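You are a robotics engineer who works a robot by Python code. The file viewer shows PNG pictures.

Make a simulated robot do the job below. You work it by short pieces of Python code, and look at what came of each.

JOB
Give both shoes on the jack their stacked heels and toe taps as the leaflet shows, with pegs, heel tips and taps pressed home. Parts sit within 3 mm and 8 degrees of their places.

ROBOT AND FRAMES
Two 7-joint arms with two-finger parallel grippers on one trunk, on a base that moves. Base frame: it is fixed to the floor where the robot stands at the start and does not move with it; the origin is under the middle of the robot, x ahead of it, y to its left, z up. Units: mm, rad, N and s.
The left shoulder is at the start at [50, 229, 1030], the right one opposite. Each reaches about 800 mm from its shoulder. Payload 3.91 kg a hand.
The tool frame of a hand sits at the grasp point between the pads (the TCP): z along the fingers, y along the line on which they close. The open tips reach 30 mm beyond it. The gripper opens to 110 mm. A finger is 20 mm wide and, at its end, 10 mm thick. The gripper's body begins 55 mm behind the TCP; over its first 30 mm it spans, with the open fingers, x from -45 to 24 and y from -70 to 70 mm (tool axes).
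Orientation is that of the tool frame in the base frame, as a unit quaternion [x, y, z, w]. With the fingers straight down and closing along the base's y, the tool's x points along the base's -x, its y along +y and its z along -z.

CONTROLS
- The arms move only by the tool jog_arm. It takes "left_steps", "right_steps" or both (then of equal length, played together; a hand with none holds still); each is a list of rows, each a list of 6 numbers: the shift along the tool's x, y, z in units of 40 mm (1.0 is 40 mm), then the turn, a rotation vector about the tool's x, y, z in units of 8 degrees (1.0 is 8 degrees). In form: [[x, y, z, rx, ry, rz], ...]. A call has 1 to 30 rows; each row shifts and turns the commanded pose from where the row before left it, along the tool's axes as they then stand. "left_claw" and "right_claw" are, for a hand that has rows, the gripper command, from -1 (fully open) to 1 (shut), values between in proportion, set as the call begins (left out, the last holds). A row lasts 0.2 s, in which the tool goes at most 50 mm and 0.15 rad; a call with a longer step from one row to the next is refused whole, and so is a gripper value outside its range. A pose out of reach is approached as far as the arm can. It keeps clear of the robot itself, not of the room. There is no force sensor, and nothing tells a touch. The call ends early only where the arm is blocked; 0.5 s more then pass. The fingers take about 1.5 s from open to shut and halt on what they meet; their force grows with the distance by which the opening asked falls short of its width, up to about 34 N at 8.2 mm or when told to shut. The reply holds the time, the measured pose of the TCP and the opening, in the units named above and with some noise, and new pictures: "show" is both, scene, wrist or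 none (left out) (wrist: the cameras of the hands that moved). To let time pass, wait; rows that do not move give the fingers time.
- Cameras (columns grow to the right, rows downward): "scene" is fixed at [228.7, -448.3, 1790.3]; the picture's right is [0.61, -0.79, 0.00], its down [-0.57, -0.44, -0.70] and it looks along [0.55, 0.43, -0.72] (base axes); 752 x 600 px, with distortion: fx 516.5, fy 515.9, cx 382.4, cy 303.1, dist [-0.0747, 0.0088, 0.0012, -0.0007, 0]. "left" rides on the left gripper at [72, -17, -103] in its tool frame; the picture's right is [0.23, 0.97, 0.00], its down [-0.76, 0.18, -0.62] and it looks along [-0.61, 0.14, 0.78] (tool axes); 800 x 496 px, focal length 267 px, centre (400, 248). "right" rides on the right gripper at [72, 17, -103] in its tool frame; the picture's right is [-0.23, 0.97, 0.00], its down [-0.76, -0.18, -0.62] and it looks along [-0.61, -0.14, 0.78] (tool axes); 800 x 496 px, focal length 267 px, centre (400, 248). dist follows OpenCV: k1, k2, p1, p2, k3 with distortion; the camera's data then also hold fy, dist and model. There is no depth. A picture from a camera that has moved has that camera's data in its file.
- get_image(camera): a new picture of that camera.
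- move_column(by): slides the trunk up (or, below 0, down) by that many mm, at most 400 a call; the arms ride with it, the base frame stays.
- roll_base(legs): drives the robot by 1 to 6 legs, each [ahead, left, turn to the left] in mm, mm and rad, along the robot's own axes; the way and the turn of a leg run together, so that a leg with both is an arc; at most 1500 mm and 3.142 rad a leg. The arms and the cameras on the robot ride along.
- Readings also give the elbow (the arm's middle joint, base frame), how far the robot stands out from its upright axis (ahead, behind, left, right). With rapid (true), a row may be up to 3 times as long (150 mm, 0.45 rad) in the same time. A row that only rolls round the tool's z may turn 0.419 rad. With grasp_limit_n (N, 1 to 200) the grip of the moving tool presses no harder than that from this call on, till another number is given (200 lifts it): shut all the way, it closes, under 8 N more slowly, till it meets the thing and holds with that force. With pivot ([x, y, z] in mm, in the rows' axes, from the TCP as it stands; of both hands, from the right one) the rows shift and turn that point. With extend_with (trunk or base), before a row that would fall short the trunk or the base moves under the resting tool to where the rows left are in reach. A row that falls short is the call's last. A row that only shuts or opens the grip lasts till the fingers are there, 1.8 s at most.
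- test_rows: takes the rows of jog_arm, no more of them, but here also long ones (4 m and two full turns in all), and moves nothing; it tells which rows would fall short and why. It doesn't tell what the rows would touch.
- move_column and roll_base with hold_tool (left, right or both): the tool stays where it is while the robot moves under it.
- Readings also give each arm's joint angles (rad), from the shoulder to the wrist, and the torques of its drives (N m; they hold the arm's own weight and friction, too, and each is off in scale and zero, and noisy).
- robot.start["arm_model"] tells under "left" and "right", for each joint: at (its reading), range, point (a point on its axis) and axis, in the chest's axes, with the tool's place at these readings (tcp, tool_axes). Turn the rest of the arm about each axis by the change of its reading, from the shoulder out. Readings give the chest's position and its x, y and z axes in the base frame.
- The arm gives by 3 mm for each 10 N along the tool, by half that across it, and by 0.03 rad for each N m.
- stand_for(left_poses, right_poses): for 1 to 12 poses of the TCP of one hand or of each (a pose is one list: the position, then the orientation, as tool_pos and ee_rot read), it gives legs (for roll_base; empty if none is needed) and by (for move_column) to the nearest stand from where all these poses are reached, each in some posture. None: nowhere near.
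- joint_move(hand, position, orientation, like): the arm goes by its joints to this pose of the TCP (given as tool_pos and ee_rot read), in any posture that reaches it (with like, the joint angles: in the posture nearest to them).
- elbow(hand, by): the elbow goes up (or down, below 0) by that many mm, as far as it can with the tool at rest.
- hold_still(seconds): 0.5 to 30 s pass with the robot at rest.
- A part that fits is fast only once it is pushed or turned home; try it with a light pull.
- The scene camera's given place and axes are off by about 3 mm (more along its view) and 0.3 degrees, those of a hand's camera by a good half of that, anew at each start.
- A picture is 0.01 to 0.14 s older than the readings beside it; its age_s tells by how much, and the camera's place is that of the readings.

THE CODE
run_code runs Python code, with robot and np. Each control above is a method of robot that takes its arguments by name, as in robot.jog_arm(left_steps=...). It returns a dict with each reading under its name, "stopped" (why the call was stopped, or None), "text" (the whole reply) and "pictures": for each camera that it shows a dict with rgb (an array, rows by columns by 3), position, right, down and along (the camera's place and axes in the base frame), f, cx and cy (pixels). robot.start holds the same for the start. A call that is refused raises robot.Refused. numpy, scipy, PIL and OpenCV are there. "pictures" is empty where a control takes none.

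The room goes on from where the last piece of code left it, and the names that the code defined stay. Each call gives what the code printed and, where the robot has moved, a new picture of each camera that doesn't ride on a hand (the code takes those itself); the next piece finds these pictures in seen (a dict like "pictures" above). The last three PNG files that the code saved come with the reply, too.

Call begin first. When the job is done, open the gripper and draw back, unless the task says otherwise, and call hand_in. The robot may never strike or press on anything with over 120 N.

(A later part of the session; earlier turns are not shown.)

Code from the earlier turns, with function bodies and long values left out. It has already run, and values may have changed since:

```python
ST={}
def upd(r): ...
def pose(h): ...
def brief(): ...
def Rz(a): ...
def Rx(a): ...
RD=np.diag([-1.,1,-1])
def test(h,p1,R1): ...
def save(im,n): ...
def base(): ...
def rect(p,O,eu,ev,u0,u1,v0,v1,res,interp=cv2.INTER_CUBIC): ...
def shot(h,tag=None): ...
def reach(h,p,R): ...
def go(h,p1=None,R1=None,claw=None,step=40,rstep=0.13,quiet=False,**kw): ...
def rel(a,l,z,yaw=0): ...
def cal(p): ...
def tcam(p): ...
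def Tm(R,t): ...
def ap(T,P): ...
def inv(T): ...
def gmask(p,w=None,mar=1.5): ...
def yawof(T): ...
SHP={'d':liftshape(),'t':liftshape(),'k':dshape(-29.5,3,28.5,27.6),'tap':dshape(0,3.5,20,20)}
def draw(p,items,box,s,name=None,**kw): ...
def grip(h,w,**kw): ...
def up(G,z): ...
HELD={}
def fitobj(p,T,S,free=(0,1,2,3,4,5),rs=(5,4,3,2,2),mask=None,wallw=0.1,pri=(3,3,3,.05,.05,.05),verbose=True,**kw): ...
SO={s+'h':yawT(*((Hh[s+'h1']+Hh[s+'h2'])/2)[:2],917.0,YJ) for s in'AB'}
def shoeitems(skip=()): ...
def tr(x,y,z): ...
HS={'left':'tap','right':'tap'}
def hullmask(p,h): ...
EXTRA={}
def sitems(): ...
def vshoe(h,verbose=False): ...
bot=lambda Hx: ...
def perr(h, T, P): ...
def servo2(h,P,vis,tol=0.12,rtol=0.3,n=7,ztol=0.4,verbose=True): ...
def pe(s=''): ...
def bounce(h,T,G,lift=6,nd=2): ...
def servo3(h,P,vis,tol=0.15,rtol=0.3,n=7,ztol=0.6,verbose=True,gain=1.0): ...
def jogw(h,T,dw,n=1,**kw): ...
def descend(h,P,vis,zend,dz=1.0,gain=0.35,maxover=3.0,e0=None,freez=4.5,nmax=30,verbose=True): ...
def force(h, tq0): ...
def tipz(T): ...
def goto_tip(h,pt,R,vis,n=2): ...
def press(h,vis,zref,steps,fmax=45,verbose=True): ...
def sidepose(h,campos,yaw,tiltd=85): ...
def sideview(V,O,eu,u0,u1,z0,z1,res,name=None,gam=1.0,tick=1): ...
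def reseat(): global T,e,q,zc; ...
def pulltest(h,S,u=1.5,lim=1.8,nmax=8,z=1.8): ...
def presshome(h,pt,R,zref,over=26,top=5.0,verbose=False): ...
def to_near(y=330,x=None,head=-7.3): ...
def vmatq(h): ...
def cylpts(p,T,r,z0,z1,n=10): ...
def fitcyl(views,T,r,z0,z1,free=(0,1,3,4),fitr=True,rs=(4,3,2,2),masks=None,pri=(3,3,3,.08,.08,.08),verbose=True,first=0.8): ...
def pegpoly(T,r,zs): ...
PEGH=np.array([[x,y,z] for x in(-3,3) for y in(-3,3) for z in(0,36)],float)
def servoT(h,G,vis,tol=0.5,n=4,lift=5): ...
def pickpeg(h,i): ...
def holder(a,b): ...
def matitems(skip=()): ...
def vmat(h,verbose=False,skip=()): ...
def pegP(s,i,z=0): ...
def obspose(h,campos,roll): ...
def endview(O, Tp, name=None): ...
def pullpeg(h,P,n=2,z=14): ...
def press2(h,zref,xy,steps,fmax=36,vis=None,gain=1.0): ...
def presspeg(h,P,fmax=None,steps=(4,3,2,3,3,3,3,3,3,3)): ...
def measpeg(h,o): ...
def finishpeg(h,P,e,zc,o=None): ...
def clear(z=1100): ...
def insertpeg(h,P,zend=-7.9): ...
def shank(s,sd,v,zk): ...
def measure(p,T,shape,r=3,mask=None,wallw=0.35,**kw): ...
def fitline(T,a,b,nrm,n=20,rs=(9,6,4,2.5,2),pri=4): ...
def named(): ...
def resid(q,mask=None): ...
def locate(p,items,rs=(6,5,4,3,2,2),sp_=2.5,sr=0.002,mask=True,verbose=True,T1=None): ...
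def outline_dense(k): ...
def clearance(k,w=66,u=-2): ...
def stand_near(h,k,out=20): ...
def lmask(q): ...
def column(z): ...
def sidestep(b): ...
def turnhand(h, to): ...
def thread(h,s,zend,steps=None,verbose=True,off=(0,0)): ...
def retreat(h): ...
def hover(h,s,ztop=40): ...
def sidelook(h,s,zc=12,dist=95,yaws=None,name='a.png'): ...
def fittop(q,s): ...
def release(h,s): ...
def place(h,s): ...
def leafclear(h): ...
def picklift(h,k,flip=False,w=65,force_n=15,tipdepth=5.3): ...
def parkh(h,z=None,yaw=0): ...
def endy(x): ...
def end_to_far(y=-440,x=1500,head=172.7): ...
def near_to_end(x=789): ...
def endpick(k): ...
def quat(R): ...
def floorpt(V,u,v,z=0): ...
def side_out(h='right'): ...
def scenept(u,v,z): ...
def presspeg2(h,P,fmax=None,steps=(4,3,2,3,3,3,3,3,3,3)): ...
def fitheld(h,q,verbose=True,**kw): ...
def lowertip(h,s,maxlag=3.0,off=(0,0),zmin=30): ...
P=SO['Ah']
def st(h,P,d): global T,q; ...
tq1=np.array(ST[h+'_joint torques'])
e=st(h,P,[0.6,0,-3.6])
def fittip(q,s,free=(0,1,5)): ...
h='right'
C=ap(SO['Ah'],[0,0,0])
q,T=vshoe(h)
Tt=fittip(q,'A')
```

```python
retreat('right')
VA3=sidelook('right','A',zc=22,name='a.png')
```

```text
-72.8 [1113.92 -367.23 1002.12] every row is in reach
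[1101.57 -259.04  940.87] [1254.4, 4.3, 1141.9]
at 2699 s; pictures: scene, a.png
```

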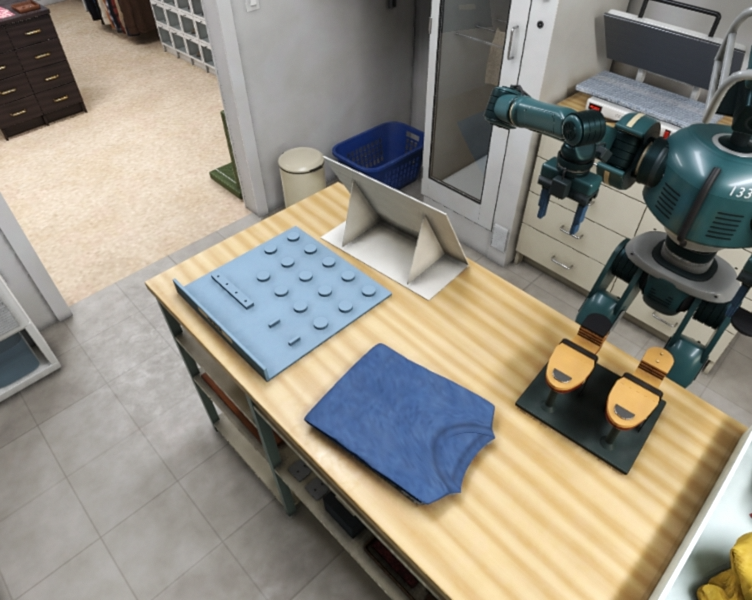

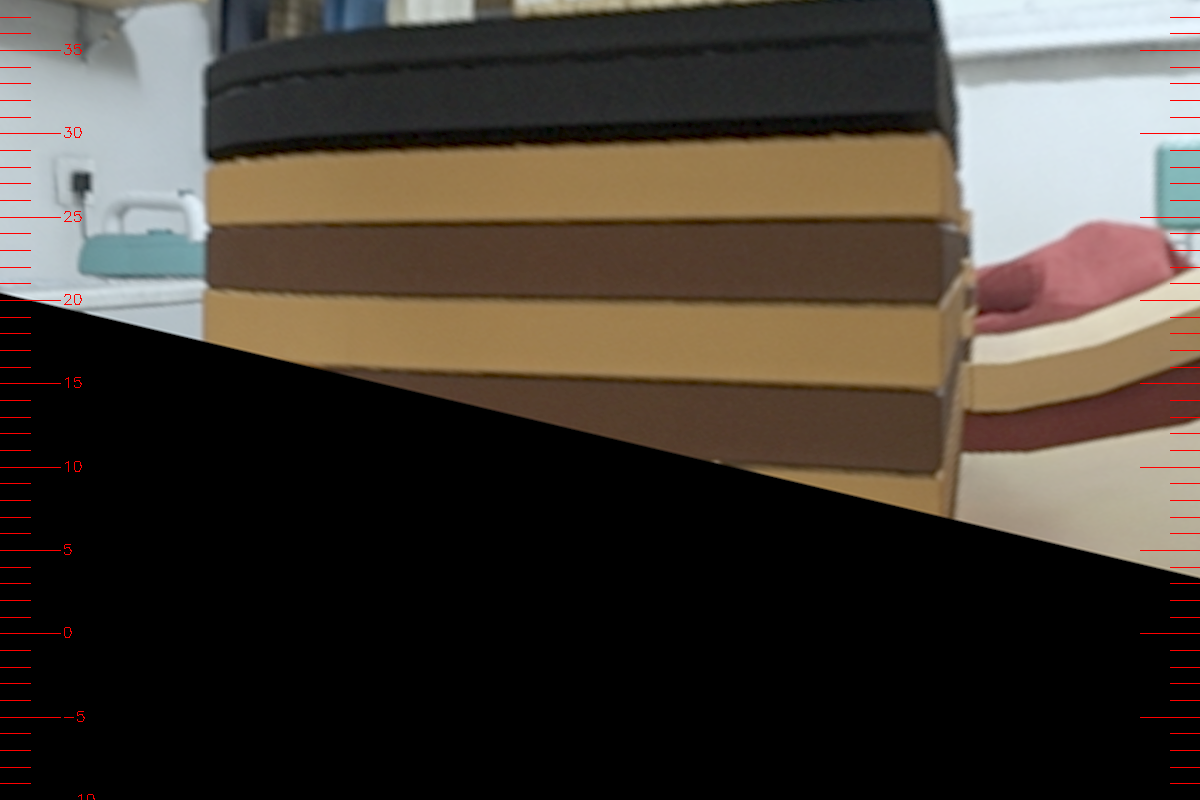

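```python
def sidescan(h,s,zs,dist=85,yw=None,z0=18,z1=38):
    sg=1 if h=='right' else -1;yw=yw if yw is not None else -70*sg-2.8
    turnhand(h,180);d=np.array([np.cos(np.radians(yw)),np.sin(np.radians(yw)),0]);out=[];ims=[]
    c=ap(SO[s+'h'],[0,0,zs[0]])-dist*d;ps,Rs=sidepose(h,c,yw)
    t=test(h,ps+[0,0,70],Rs)['text']
    if 'every' not in t: print(t);turnhand(h,0);return
    go(h,ps+[0,0,70],Rs,quiet=True)
    if reach(h,ps,Rs):
        for z in zs:
            go(h,ps+[0,0,z-zs[0]],Rs,quiet=True);upd(robot.hold_still(seconds=0.5));V=cal(shot(h,'side'));out.append(V);print('cam z',V['position'][2]-917.25)
            ims.append(sideview(V,ap(SO[s+'h'],[0,0,0])-28*d,np.cross(d,[0,0,1.]),-36,36,z0,z1,0.06,None,gam=.5))
    go(h,ps+[0,0,80],Rs,quiet=True);p,R=rel(380,-200*sg,1170,-170*sg);go(h,p,R,quiet=True);turnhand(h,0)
    if ims: save(np.vstack(ims),'a.png')
    return out
VS=sidescan('right','A',[24.5,26.5,28.5,32])
```

```text
cam z 24.513014054174846
cam z 26.01304942063541
cam z 27.950337970130363
cam z 31.621037591133586
at 2722 s; pictures: scene, a.png
```

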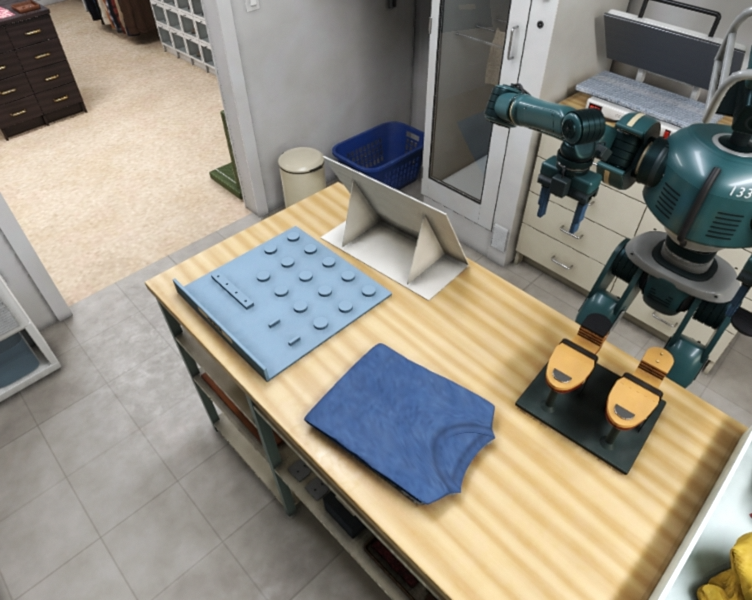

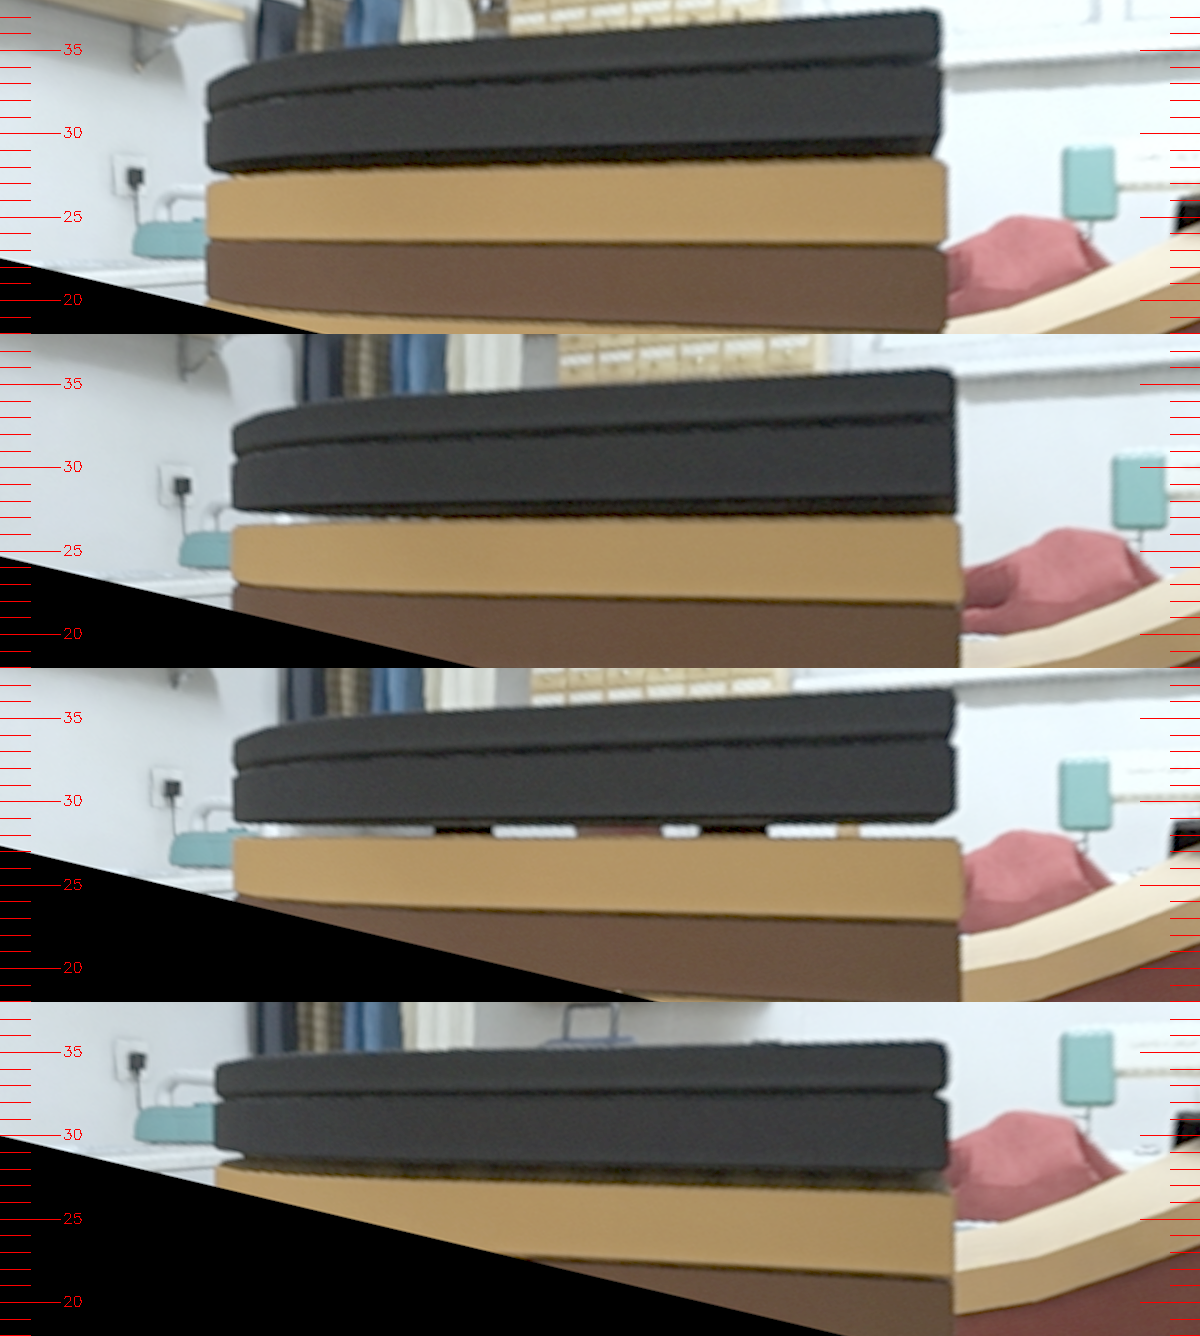

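```python
print(np.ptp(PEGH,axis=0),PEGH.min(0),PEGH.max(0))
Rb=Rz(np.degrees(base()[2]))
RL=Rb@Rx(-90)@RD;RR=Rb@Rx(90)@RD
print('left z',Rb.T@RL[:,2],'x',Rb.T@RL[:,0],' right z',Rb.T@RR[:,2])
pL=rel(400,40,1170)[0];pR=rel(462,-120,1170)[0]
print(test('left',pL,RL)['text'][:300]);print(test('right',pR,RR)['text'][:300])
print(Rb.T@(RR@tcam({'h':'right','rgb':None})['position']))
```

```text
[ 6.  6. 36.] [-3. -3.  0.] [ 3.  3. 36.]
left z [ 0. -1. -0.] x [-1.  0.  0.]  right z [-0.  1. -0.]
every row is in reach
every row is in reach
[ -71.87 -100.09   18.53]
at 2722 s; pictures: scene
```

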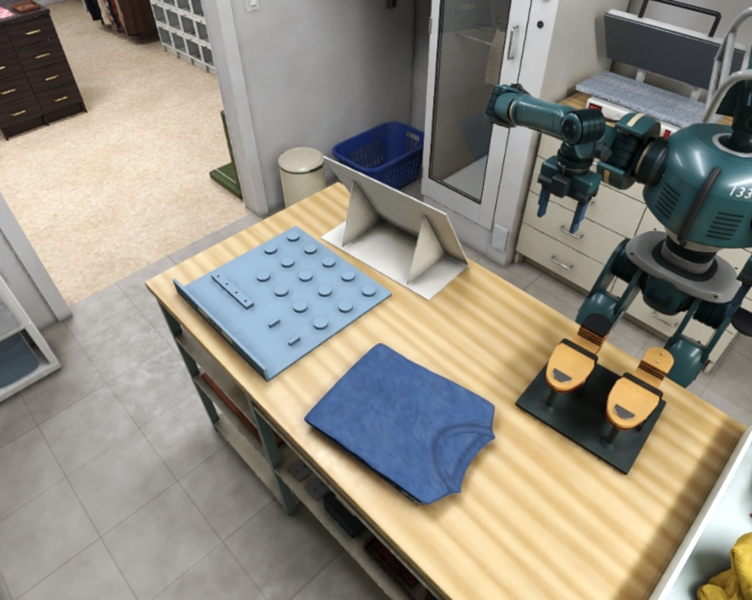

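```python
go('left',pL,RL);go('right',rel(465,-120,1160)[0],RR)
upd(robot.hold_still(seconds=.5));V=cal(shot('right'));save((255*(V['rgb']/255.)**.6).astype(np.uint8),'a.png');brief()
```

```text
left at [1099.6 -428.4 1169.8] err [ 1.63 -0.07 -0.2 ] rot err deg 0.31 w 57.4
right at [1054.1 -261.3 1159.9] err [ 0.3   0.02 -0.1 ] rot err deg 0.56 w 68.4
t 2728.9 base [1498.9, -440.3, 3.017] chest [1499.3, -440.0, 1181.2] out [511.0, 295.0, 540.0, 550.0] stop None
  left [1100.0, -428.6, 1169.8] [0.706, -0.045, 0.048, -0.705] w 57.4 q [1.136, 0.948, -1.084, 2.053, -0.52, 0.59, -2.721] el [1210.0, -878.8, 1107.3]
  right [1053.9, -261.3, 1159.7] [0.709, -0.045, -0.043, 0.702] w 68.4 q [1.141, 0.991, -1.063, 1.74, -0.353, 0.918, -2.911] el [1341.2, 65.0, 1110.6]
at 2729 s; pictures: scene, a.png
```

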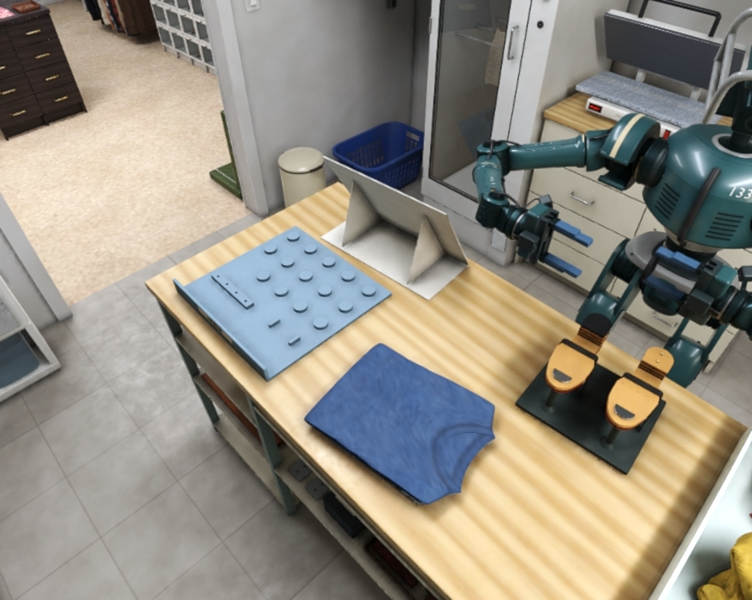

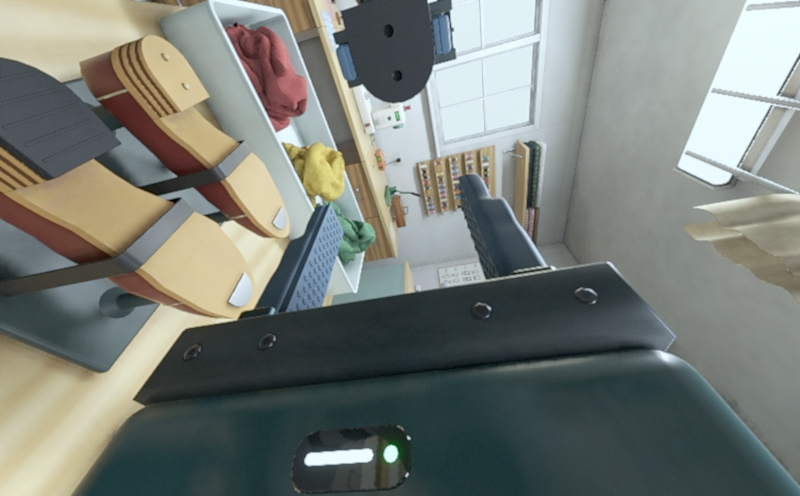

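```python
def under(V,name=None,res=0.07):
    p,R=pose('left');U=Tm(R,p)@HELD['left']@tr(0,0,-6.3)
    a=rect(V,U[:3,3],U[:3,0],U[:3,1],-36,36,-16,16,res);a=a.astype(float);a=np.clip(a/ max(40,np.percentile(a[100:350,300:700],99)*1.3),0,1)**.7*255
    d=inv(U)@np.r_[V['position'],1];print('cam in tip frame',d[:3])
    return a.astype(np.uint8)
go('right',rel(465,0,1160)[0],RR);upd(robot.hold_still(seconds=.5));U1=cal(shot('right'));a1=under(U1)
go('left',pL,Rb@Rx(-90+28)@RD);upd(robot.hold_still(seconds=.5));U2=cal(shot('right'));a2=under(U2)
go('left',pL,Rb@Rx(-90-28)@RD);upd(robot.hold_still(seconds=.5));U3=cal(shot('right'));a3=under(U3)
go('left',pL,RL)
save(np.vstack([a1,a2,a3]),'a.png');save((255*(U2['rgb']/255.)**.6).astype(np.uint8),'b.png')
```

```text
right at [1037.2 -382.1 1162.1] err [-0.93 -1.66  2.1 ] rot err deg 0.31 w 68.4
cam in tip frame [  -7.49   -9.18 -109.46]
left at [1096.6 -427.8 1169.1] err [-1.37  0.53 -0.9 ] rot err deg 0.18 w 57.4
cam in tip frame [-11.35 -74.2  -88.63]
left at [1095.7 -429.2 1170.3] err [-2.27 -0.87  0.3 ] rot err deg 0.36 w 57.4
cam in tip frame [-12.4   58.9  -97.85]
left at [1099.1 -427.8 1170.2] err [1.13 0.53 0.2 ] rot err deg 0.17 w 57.4
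at 2736 s; pictures: scene, a.png, b.png
```

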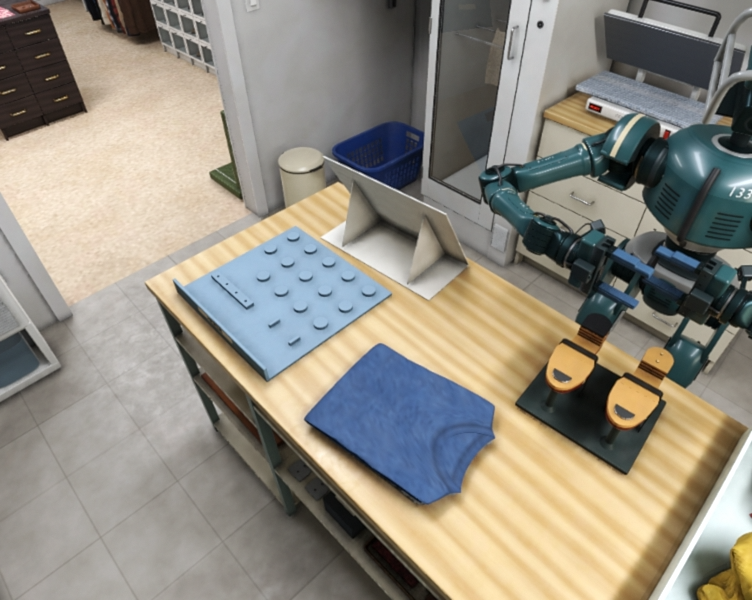

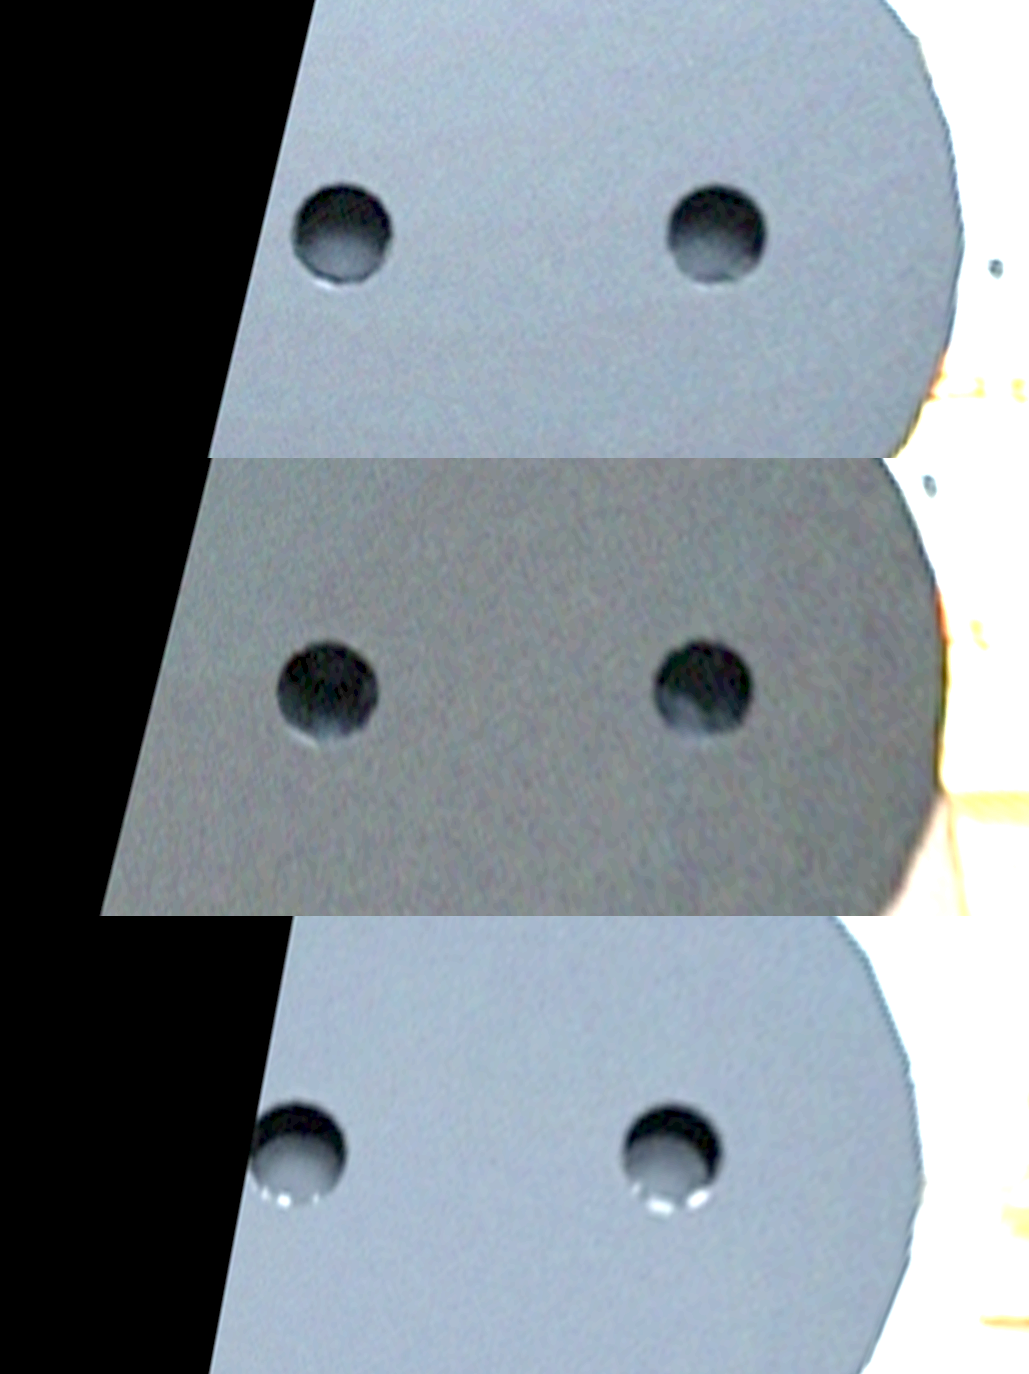

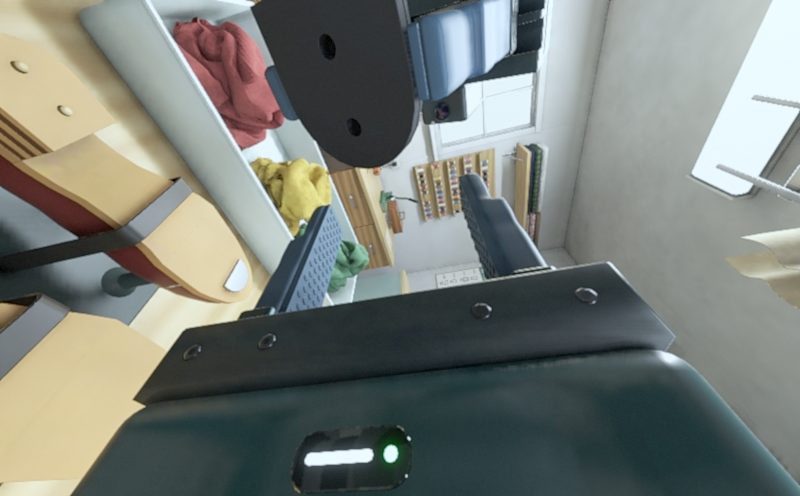

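```python
go('right',rel(465,-150,1165)[0],RR,quiet=True);parkh('right');go('left',rel(390,180,1170)[0],RL,quiet=True);parkh('left')
q2=cal(shot('left'));fitheld('left',q2)
print(SO['At'][:3,3],SO['Bt'][:3,3],yawof(SO['At']),SHP['tap'][0].min(0),SHP['tap'][0].max(0))
def scan(h,C,zs,dist,yw,z0,z1,half=36,near=0,res=0.06,gam=.6,turn=True):
    sg=1 if h=='right' else -1
    if turn: turnhand(h,180)
    d=np.array([np.cos(np.radians(yw)),np.sin(np.radians(yw)),0]);out=[];ims=[];C=np.asarray(C,float)
    ps,Rs=sidepose(h,C+[0,0,zs[0]]-dist*d,yw)
    t=test(h,ps+[0,0,70],Rs)['text']
    if 'every' not in t: print(t);turnhand(h,0);return
    go(h,ps+[0,0,70],Rs,quiet=True)
    if reach(h,ps,Rs):
        for z in zs:
            go(h,ps+[0,0,z-zs[0]],Rs,quiet=True);upd(robot.hold_still(seconds=0.5));V=cal(shot(h,'side'));out.append(V);print('cam z',V['position'][2]-C[2])
            ims.append(sideview(V,C-near*d,np.cross(d,[0,0,1.]),-half,half,z0,z1,res,None,gam=gam))
    else: print(test(h,ps,Rs)['text'])
    go(h,ps+[0,0,80],Rs,quiet=True);p,R=rel(380,-200*sg,1170,-170*sg);go(h,p,R,quiet=True);turnhand(h,0)
    if ims: save(np.vstack(ims),'a.png')
    return out
VT=scan('right',SO['At'][:3,3],[-1,0.5,2,4],85,-92.8,-5,9,half=24,res=0.04)
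```

```text
fitobj n 40 med px 0.17 d [-0.44 -0.11  0.  ] [0.   0.   0.17]
[ 936.97 -346.64  951.17] [ 930.48 -480.79  951.17] 177.16019335926543 [  0.   -19.21   0.  ] [22.42 19.21  0.  ]
cam z -2.595602703820532
cam z 2.1949898783865365
cam z 0.1018777912212272
cam z 4.124199929214001
at 2769 s; pictures: scene, a.png
```

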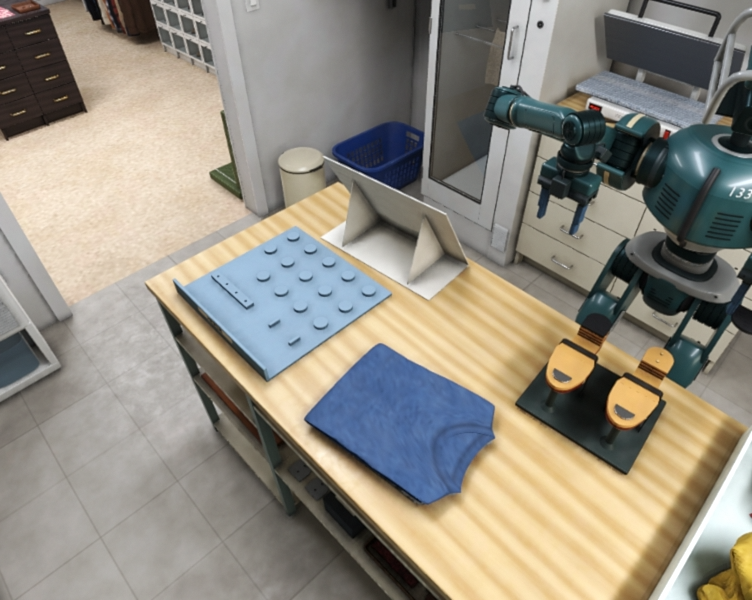

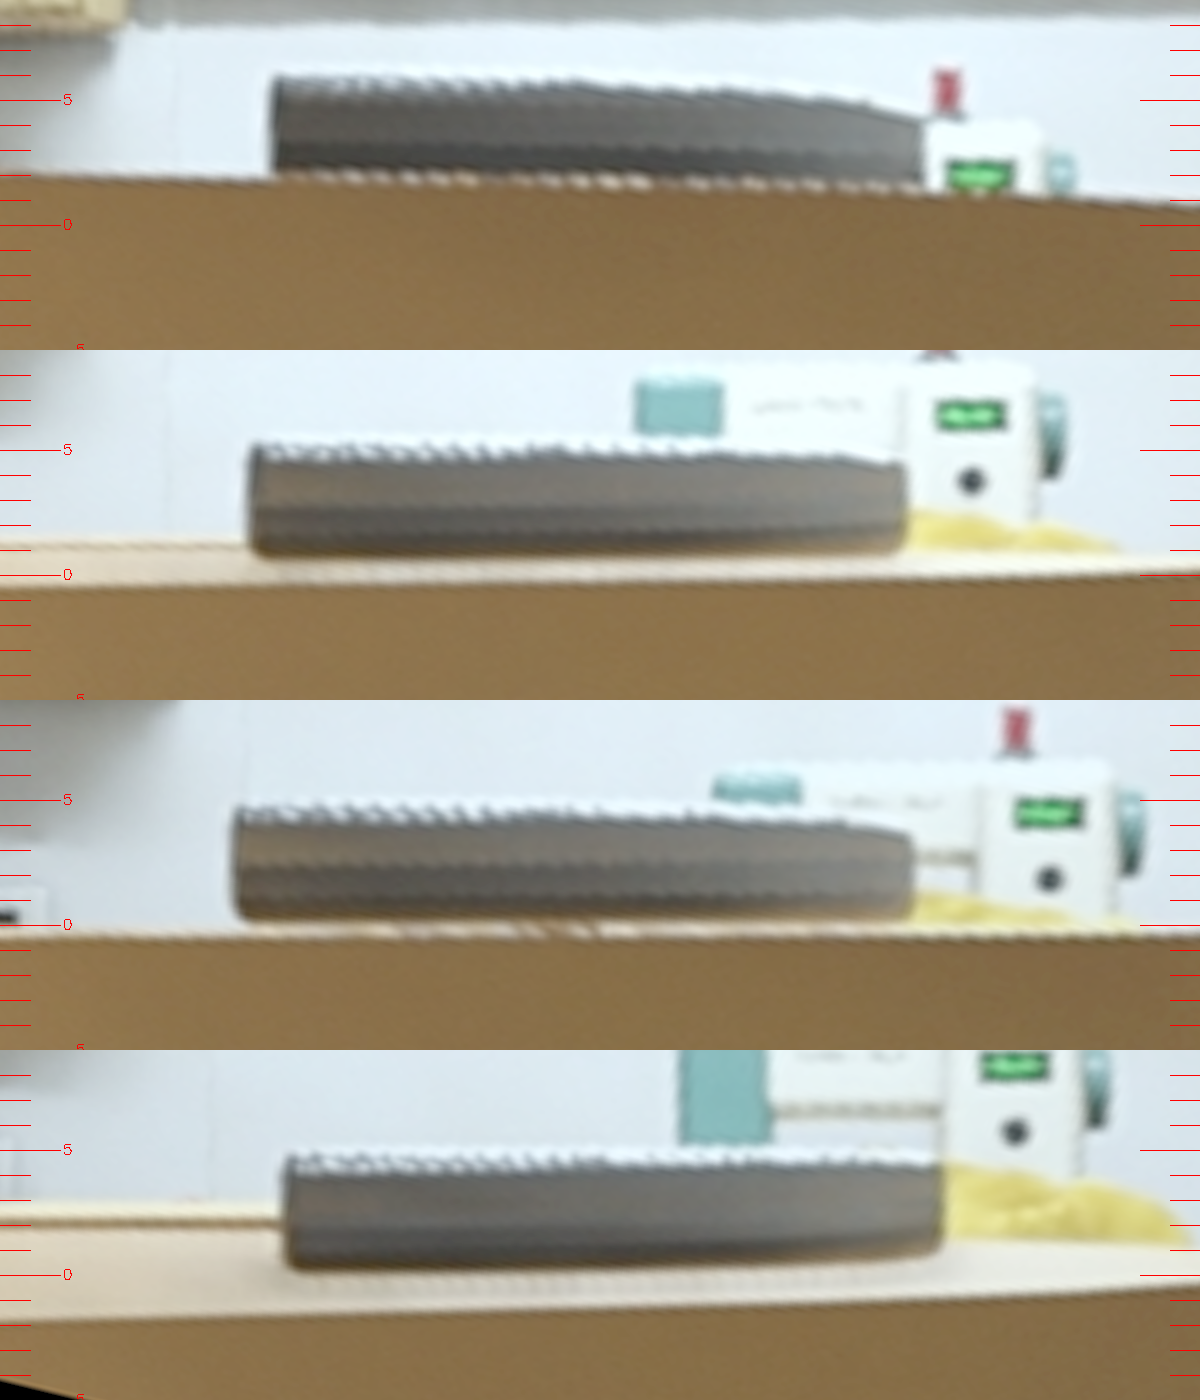

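```python
h,s='left','B'
HELD[h]=HELD[h]@tr(-0.85,-0.1,1.2)
turnhand(h,180)
P=SO['Bh'];G=P@tr(0,0,43)@inv(HELD[h]);go(h,up(G,60)[:3,3],G[:3,:3],quiet=True)
q,T=vshoe(h);HELD[h]=fitheld(h,q);print(HELD[h][:3,3])
q,T=servo3(h,P@tr(0,0,42),vshoe,tol=0.3,n=5,gain=.5)
q,T,e,zc=lowertip(h,s,maxlag=1.5,zmin=36.6)
```

```text
fitobj n 40 med px 0.31 d [-0.07  0.29  0.  ] [0.   0.   0.32]
[-2.27  0.46 23.81]
servo left iters 3 err [ 0.14 -0.21 -0.03] rot [0.14 0.05 0.15] fit n 134 px 0.21
z 40.88 xy(0.13,-0.25) lag 0.0 pitch 0.0 dx -0.01 F -0.1 [0.14 0.1  0.16]
z 39.90 xy(-0.57,0.57) lag 0.3 pitch 0.0 dx 0.00 F -1.3 [0.09 0.09 0.14]
z 38.67 xy(0.20,0.45) lag 0.2 pitch -0.1 dx -0.05 F 1.0 [0.07 0.1  0.13]
z 37.37 xy(0.29,0.46) lag 0.1 pitch -0.0 dx -0.03 F -1.0 [0.13 0.1  0.15]
z 35.91 xy(0.09,-0.32) lag -0.1 pitch 0.1 dx 0.03 F 0.0 [0.13 0.09 0.18]
at 2787 s; pictures: scene, a.png
```

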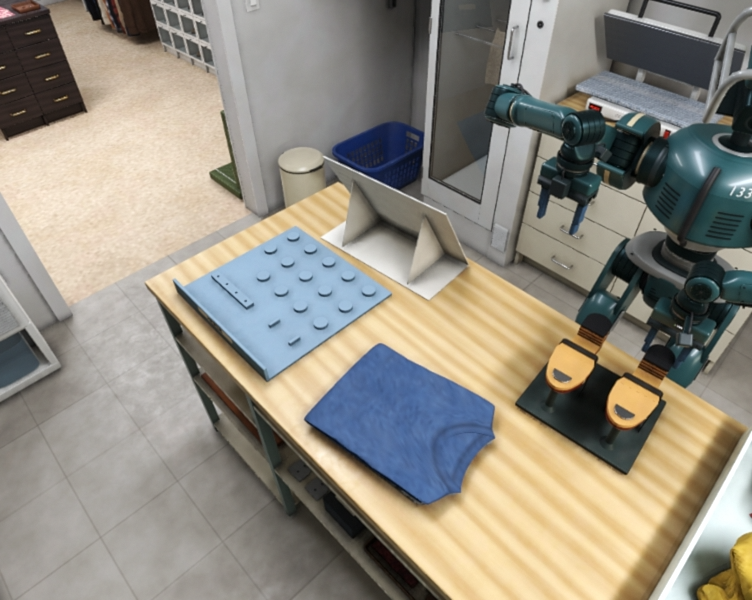

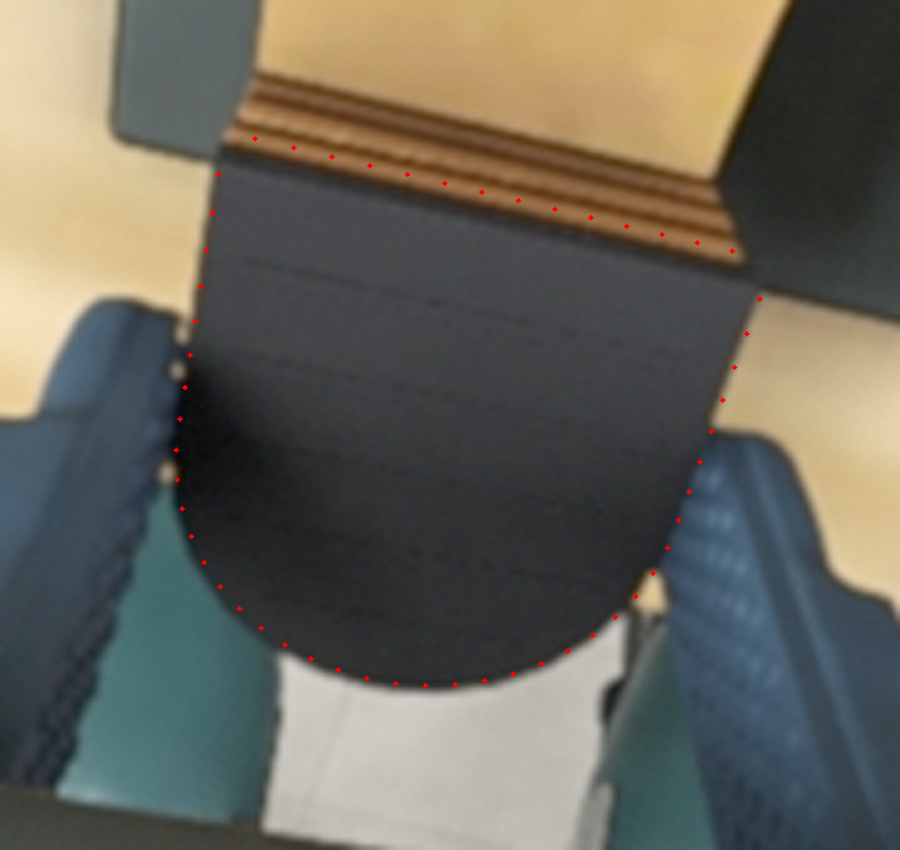

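```python
h='left';grip(h,68);HS[h]=None;EXTRA.pop('topB',None)
q,T=vshoe(h);jogw(h,T,[0,0,22],3);q,T=vshoe(h)
Tt=fittip(q,'B');fittip(q,'B',(0,1,2,5));draw(q,[(Tt,SHP['k'])],(310,90,490,260),5,'b.png',gam=.7)
retreat(h);go(h,*rel(380,340,1190),quiet=True)
turnhand('right',180)
for yw in(-120,-130,-140):
    d=np.array([np.cos(np.radians(yw)),np.sin(np.radians(yw)),0]);ps,Rs=sidepose('right',SO['Bh'][:3,3]+[0,0,27]-90*d,yw)
    print(yw,ps,(SO['Bh'][:3,3]-90*d),test('right',ps+[0,0,70],Rs)['text'][:200],'|',test('right',ps,Rs)['text'][:200])
```

```text
fitobj n 54 med px 0.90 d [ 1.26 -0.21  0.  ] [ 0.    0.   -0.16]
fitobj n 54 med px 0.19 d [ 2.45 -0.34 -4.06] [ 0.    0.   -0.42]
-120 [1097.19 -499.73 1007.12] [1166.22 -417.22  917.25] every row is in reach | every row is in reach
-130 [1096.76 -495.49 1007.12] [1179.07 -426.22  917.25] every row is in reach | every row is in reach
-140 [1097.08 -491.23 1007.12] [1190.16 -437.31  917.25] every row is in reach | every row is in reach
at 2804 s; pictures: scene, b.png
```

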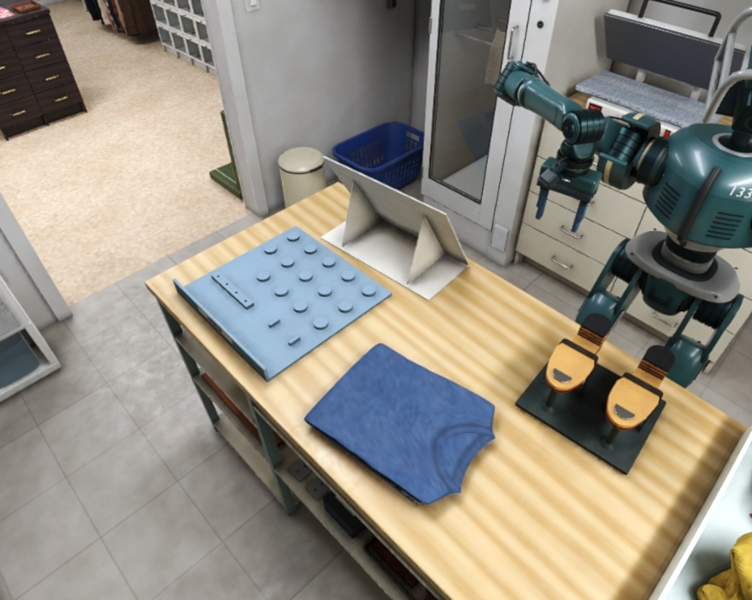

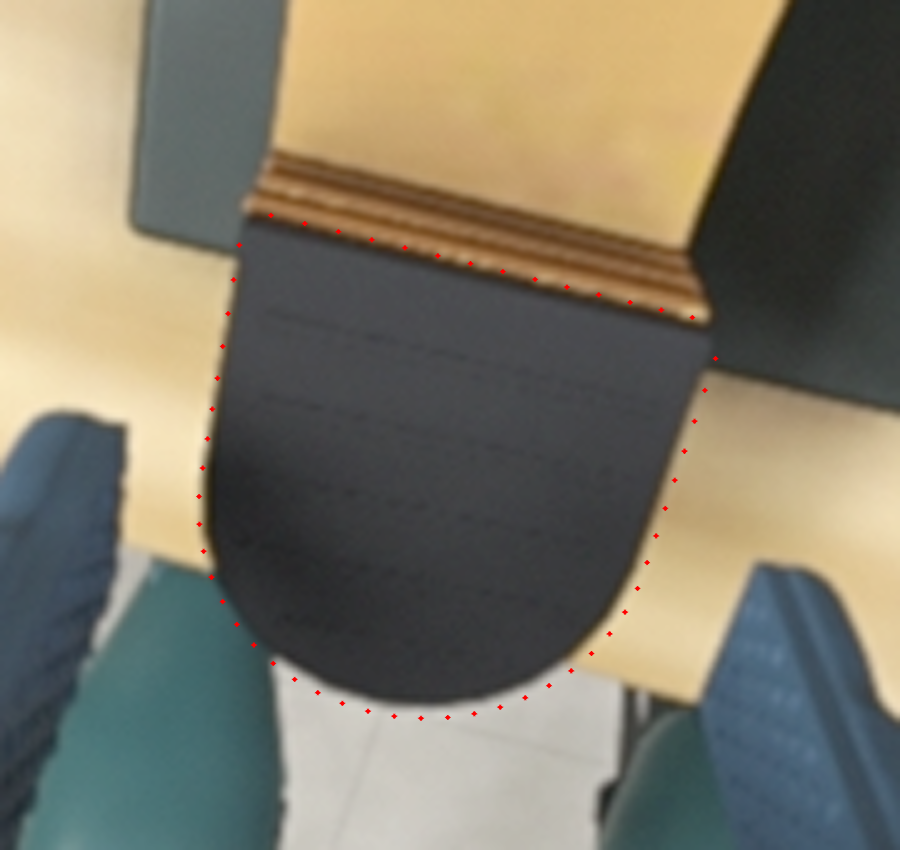

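```python
VB=scan('right',SO['Bh'][:3,3],[24.5,26.5,28.5,32],90,-140,18,38,near=28,gam=.5,turn=False)
```

```text
cam z 24.630040226320375
cam z 24.633139296709942
cam z 27.624924594514482
cam z 32.229912487711886
at 2824 s; pictures: scene, a.png
```

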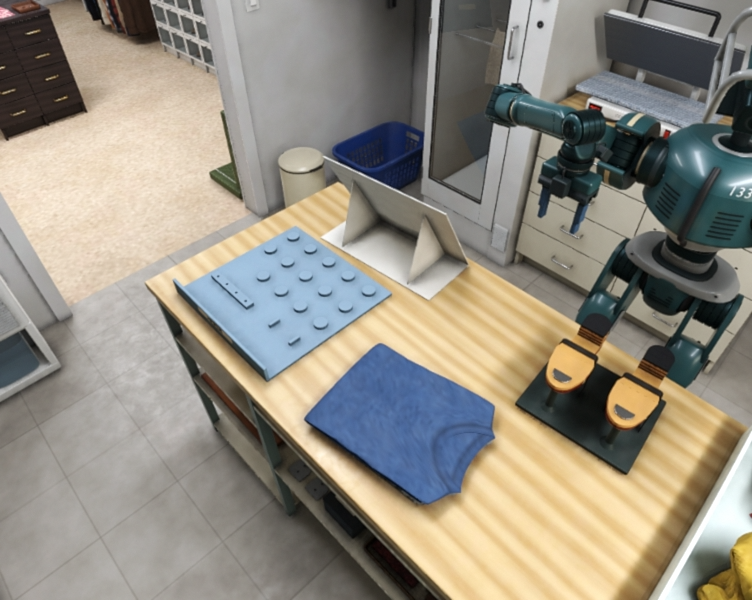

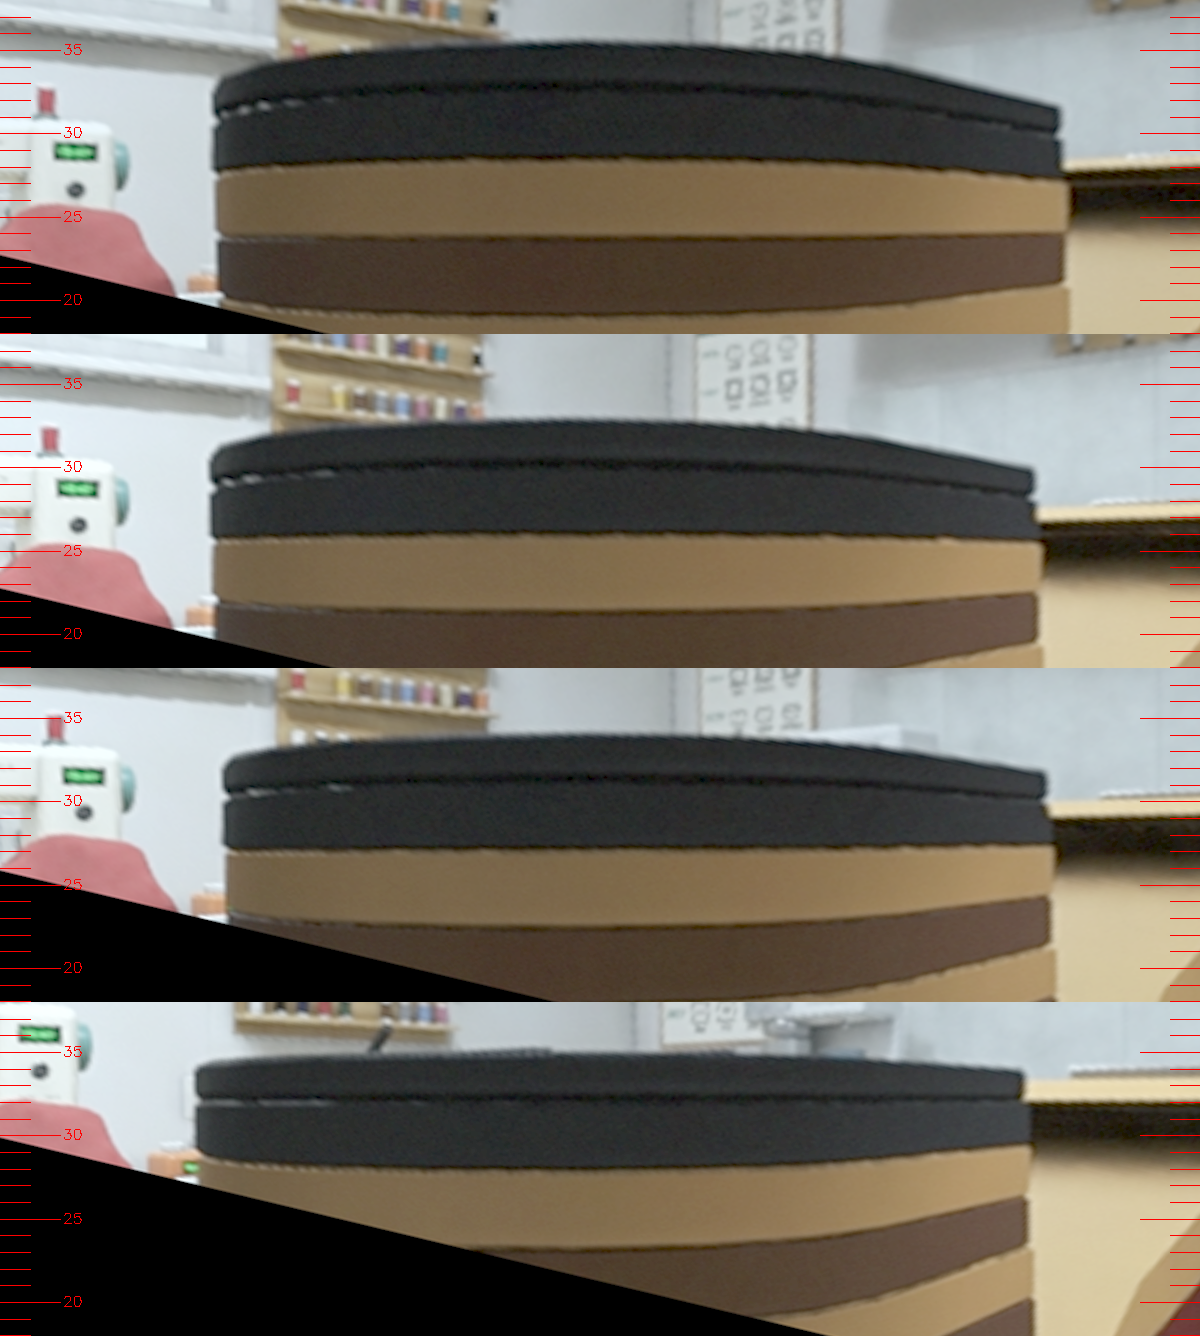

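```python
h='left';parkh(h);turnhand(h,180);grip(h,0,grasp_limit_n=200)
C=ap(SO['Bh'],[0,0,0]);go(h,C+[0,0,30+70],Rz(-2.84)@RD,quiet=True)
q,T=goto_tip(h,C+[0,0,39.5],Rz(-2.84)@RD,vshoe,2);print(ap(T,[0,0,30])-C,q['q'])
q,T=press2(h,917.25,C[:2],(4,3,2,3,3,3,3,3,3,3,2),fmax=37)
jogw(h,T,[0,0,10],2);grip(h,68);q,T=vshoe(h);Tt=fittip(q,'B');fittip(q,'B',(0,1,2,5))
retreat(h);go(h,*rel(380,340,1190),quiet=True)
VB2=scan('right',SO['Bh'][:3,3],[25.5,28,32],90,-140,18,38,near=28,gam=.5)
```

```text
[-0.11 -0.28 39.27] (137, np.float64(0.20823843154616173))
 press 35.29@-1N(0.0,-0.2) 32.70@2N(-0.4,0.2) 32.64@7N(-0.4,0.2) 32.63@14N(-0.4,0.2) 32.59@20N(-0.4,0.2) 32.49@28N(-0.4,0.2) 32.49@34N(-0.4,0.2) 32.44@41N(-0.4,0.3) side cmd [ 0.11 -0.08]
fitobj n 54 med px 0.68 d [ 1.2  -0.45  0.  ] [ 0.    0.   -0.52]
fitobj n 54 med px 0.18 d [ 1.89 -0.03 -2.59] [ 0.    0.   -0.46]
cam z 27.533639567836076
cam z 29.124964472016813
cam z 32.13114096190532
at 2883 s; pictures: scene, a.png
```

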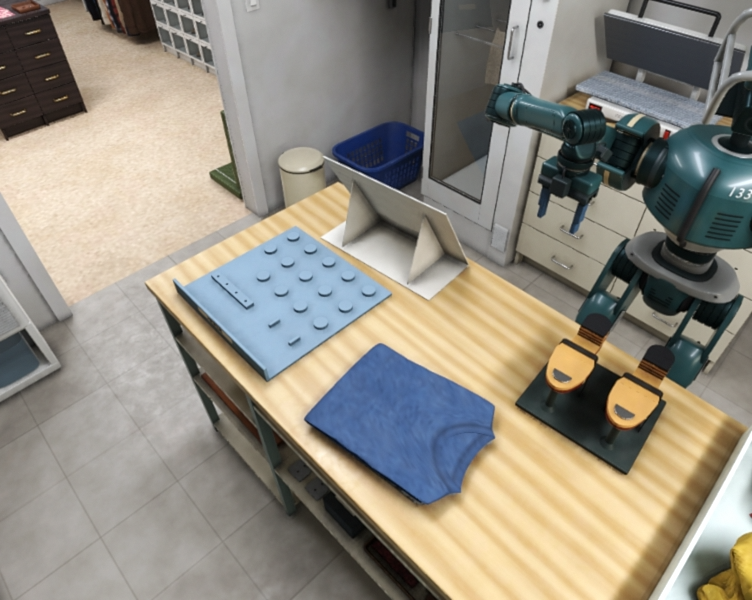

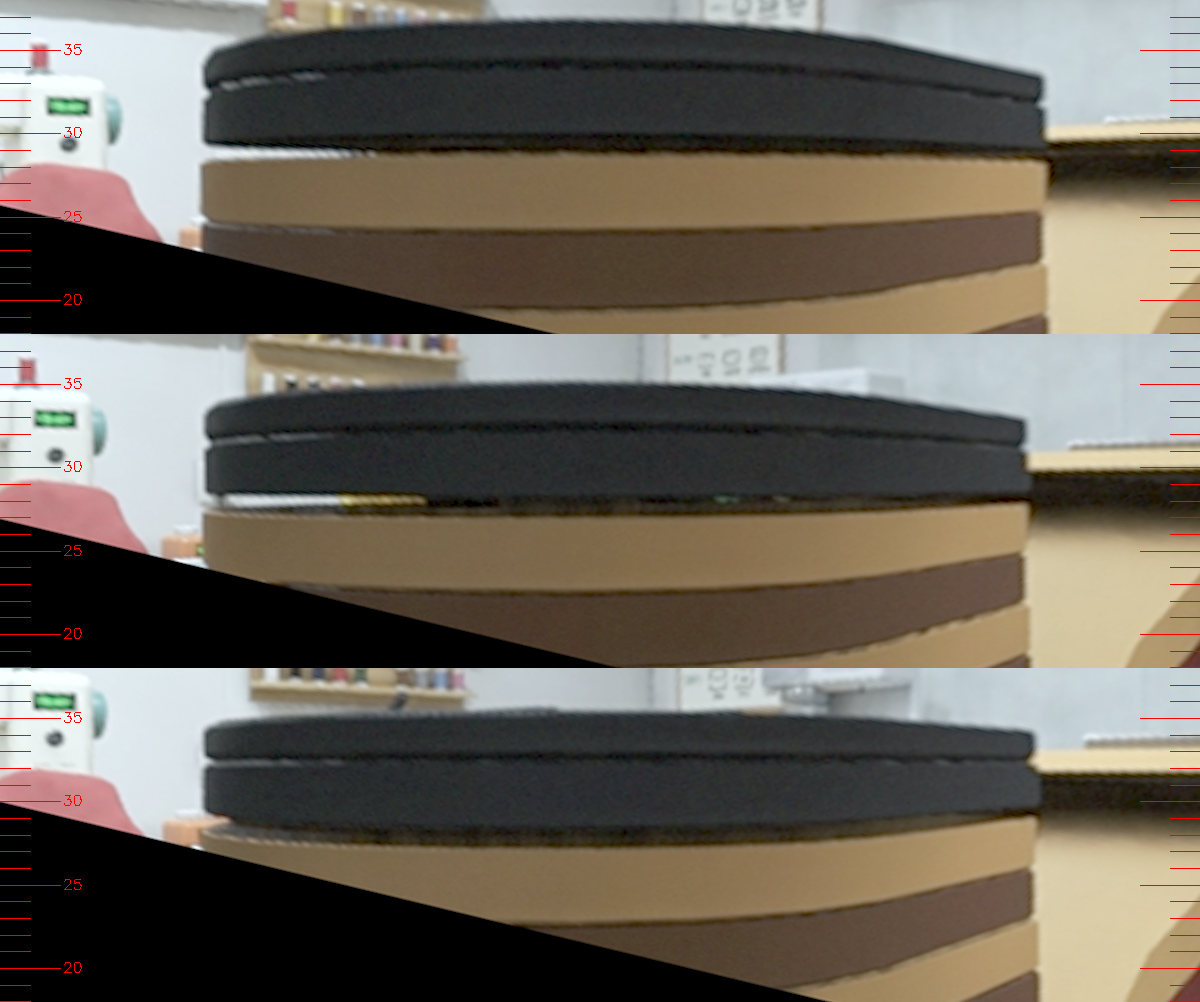

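```python
C=SO['Bt'][:3,3]+[-10,0,0];cam=np.array([975,-250.]);dv=C[:2]-cam;yw=np.degrees(np.arctan2(dv[1],dv[0]));print(yw,np.linalg.norm(dv))
VT2=scan('right',C,[0,1.5,3,5],np.linalg.norm(dv),yw,-12,18,half=60,res=0.1)
```

```text
-103.2917211053156 237.1379640574532
cam z 0.9005597326943189
cam z 1.0162795112150889
cam z 4.514071309105361
cam z 3.895151744058353
at 2907 s; pictures: scene, a.png
```

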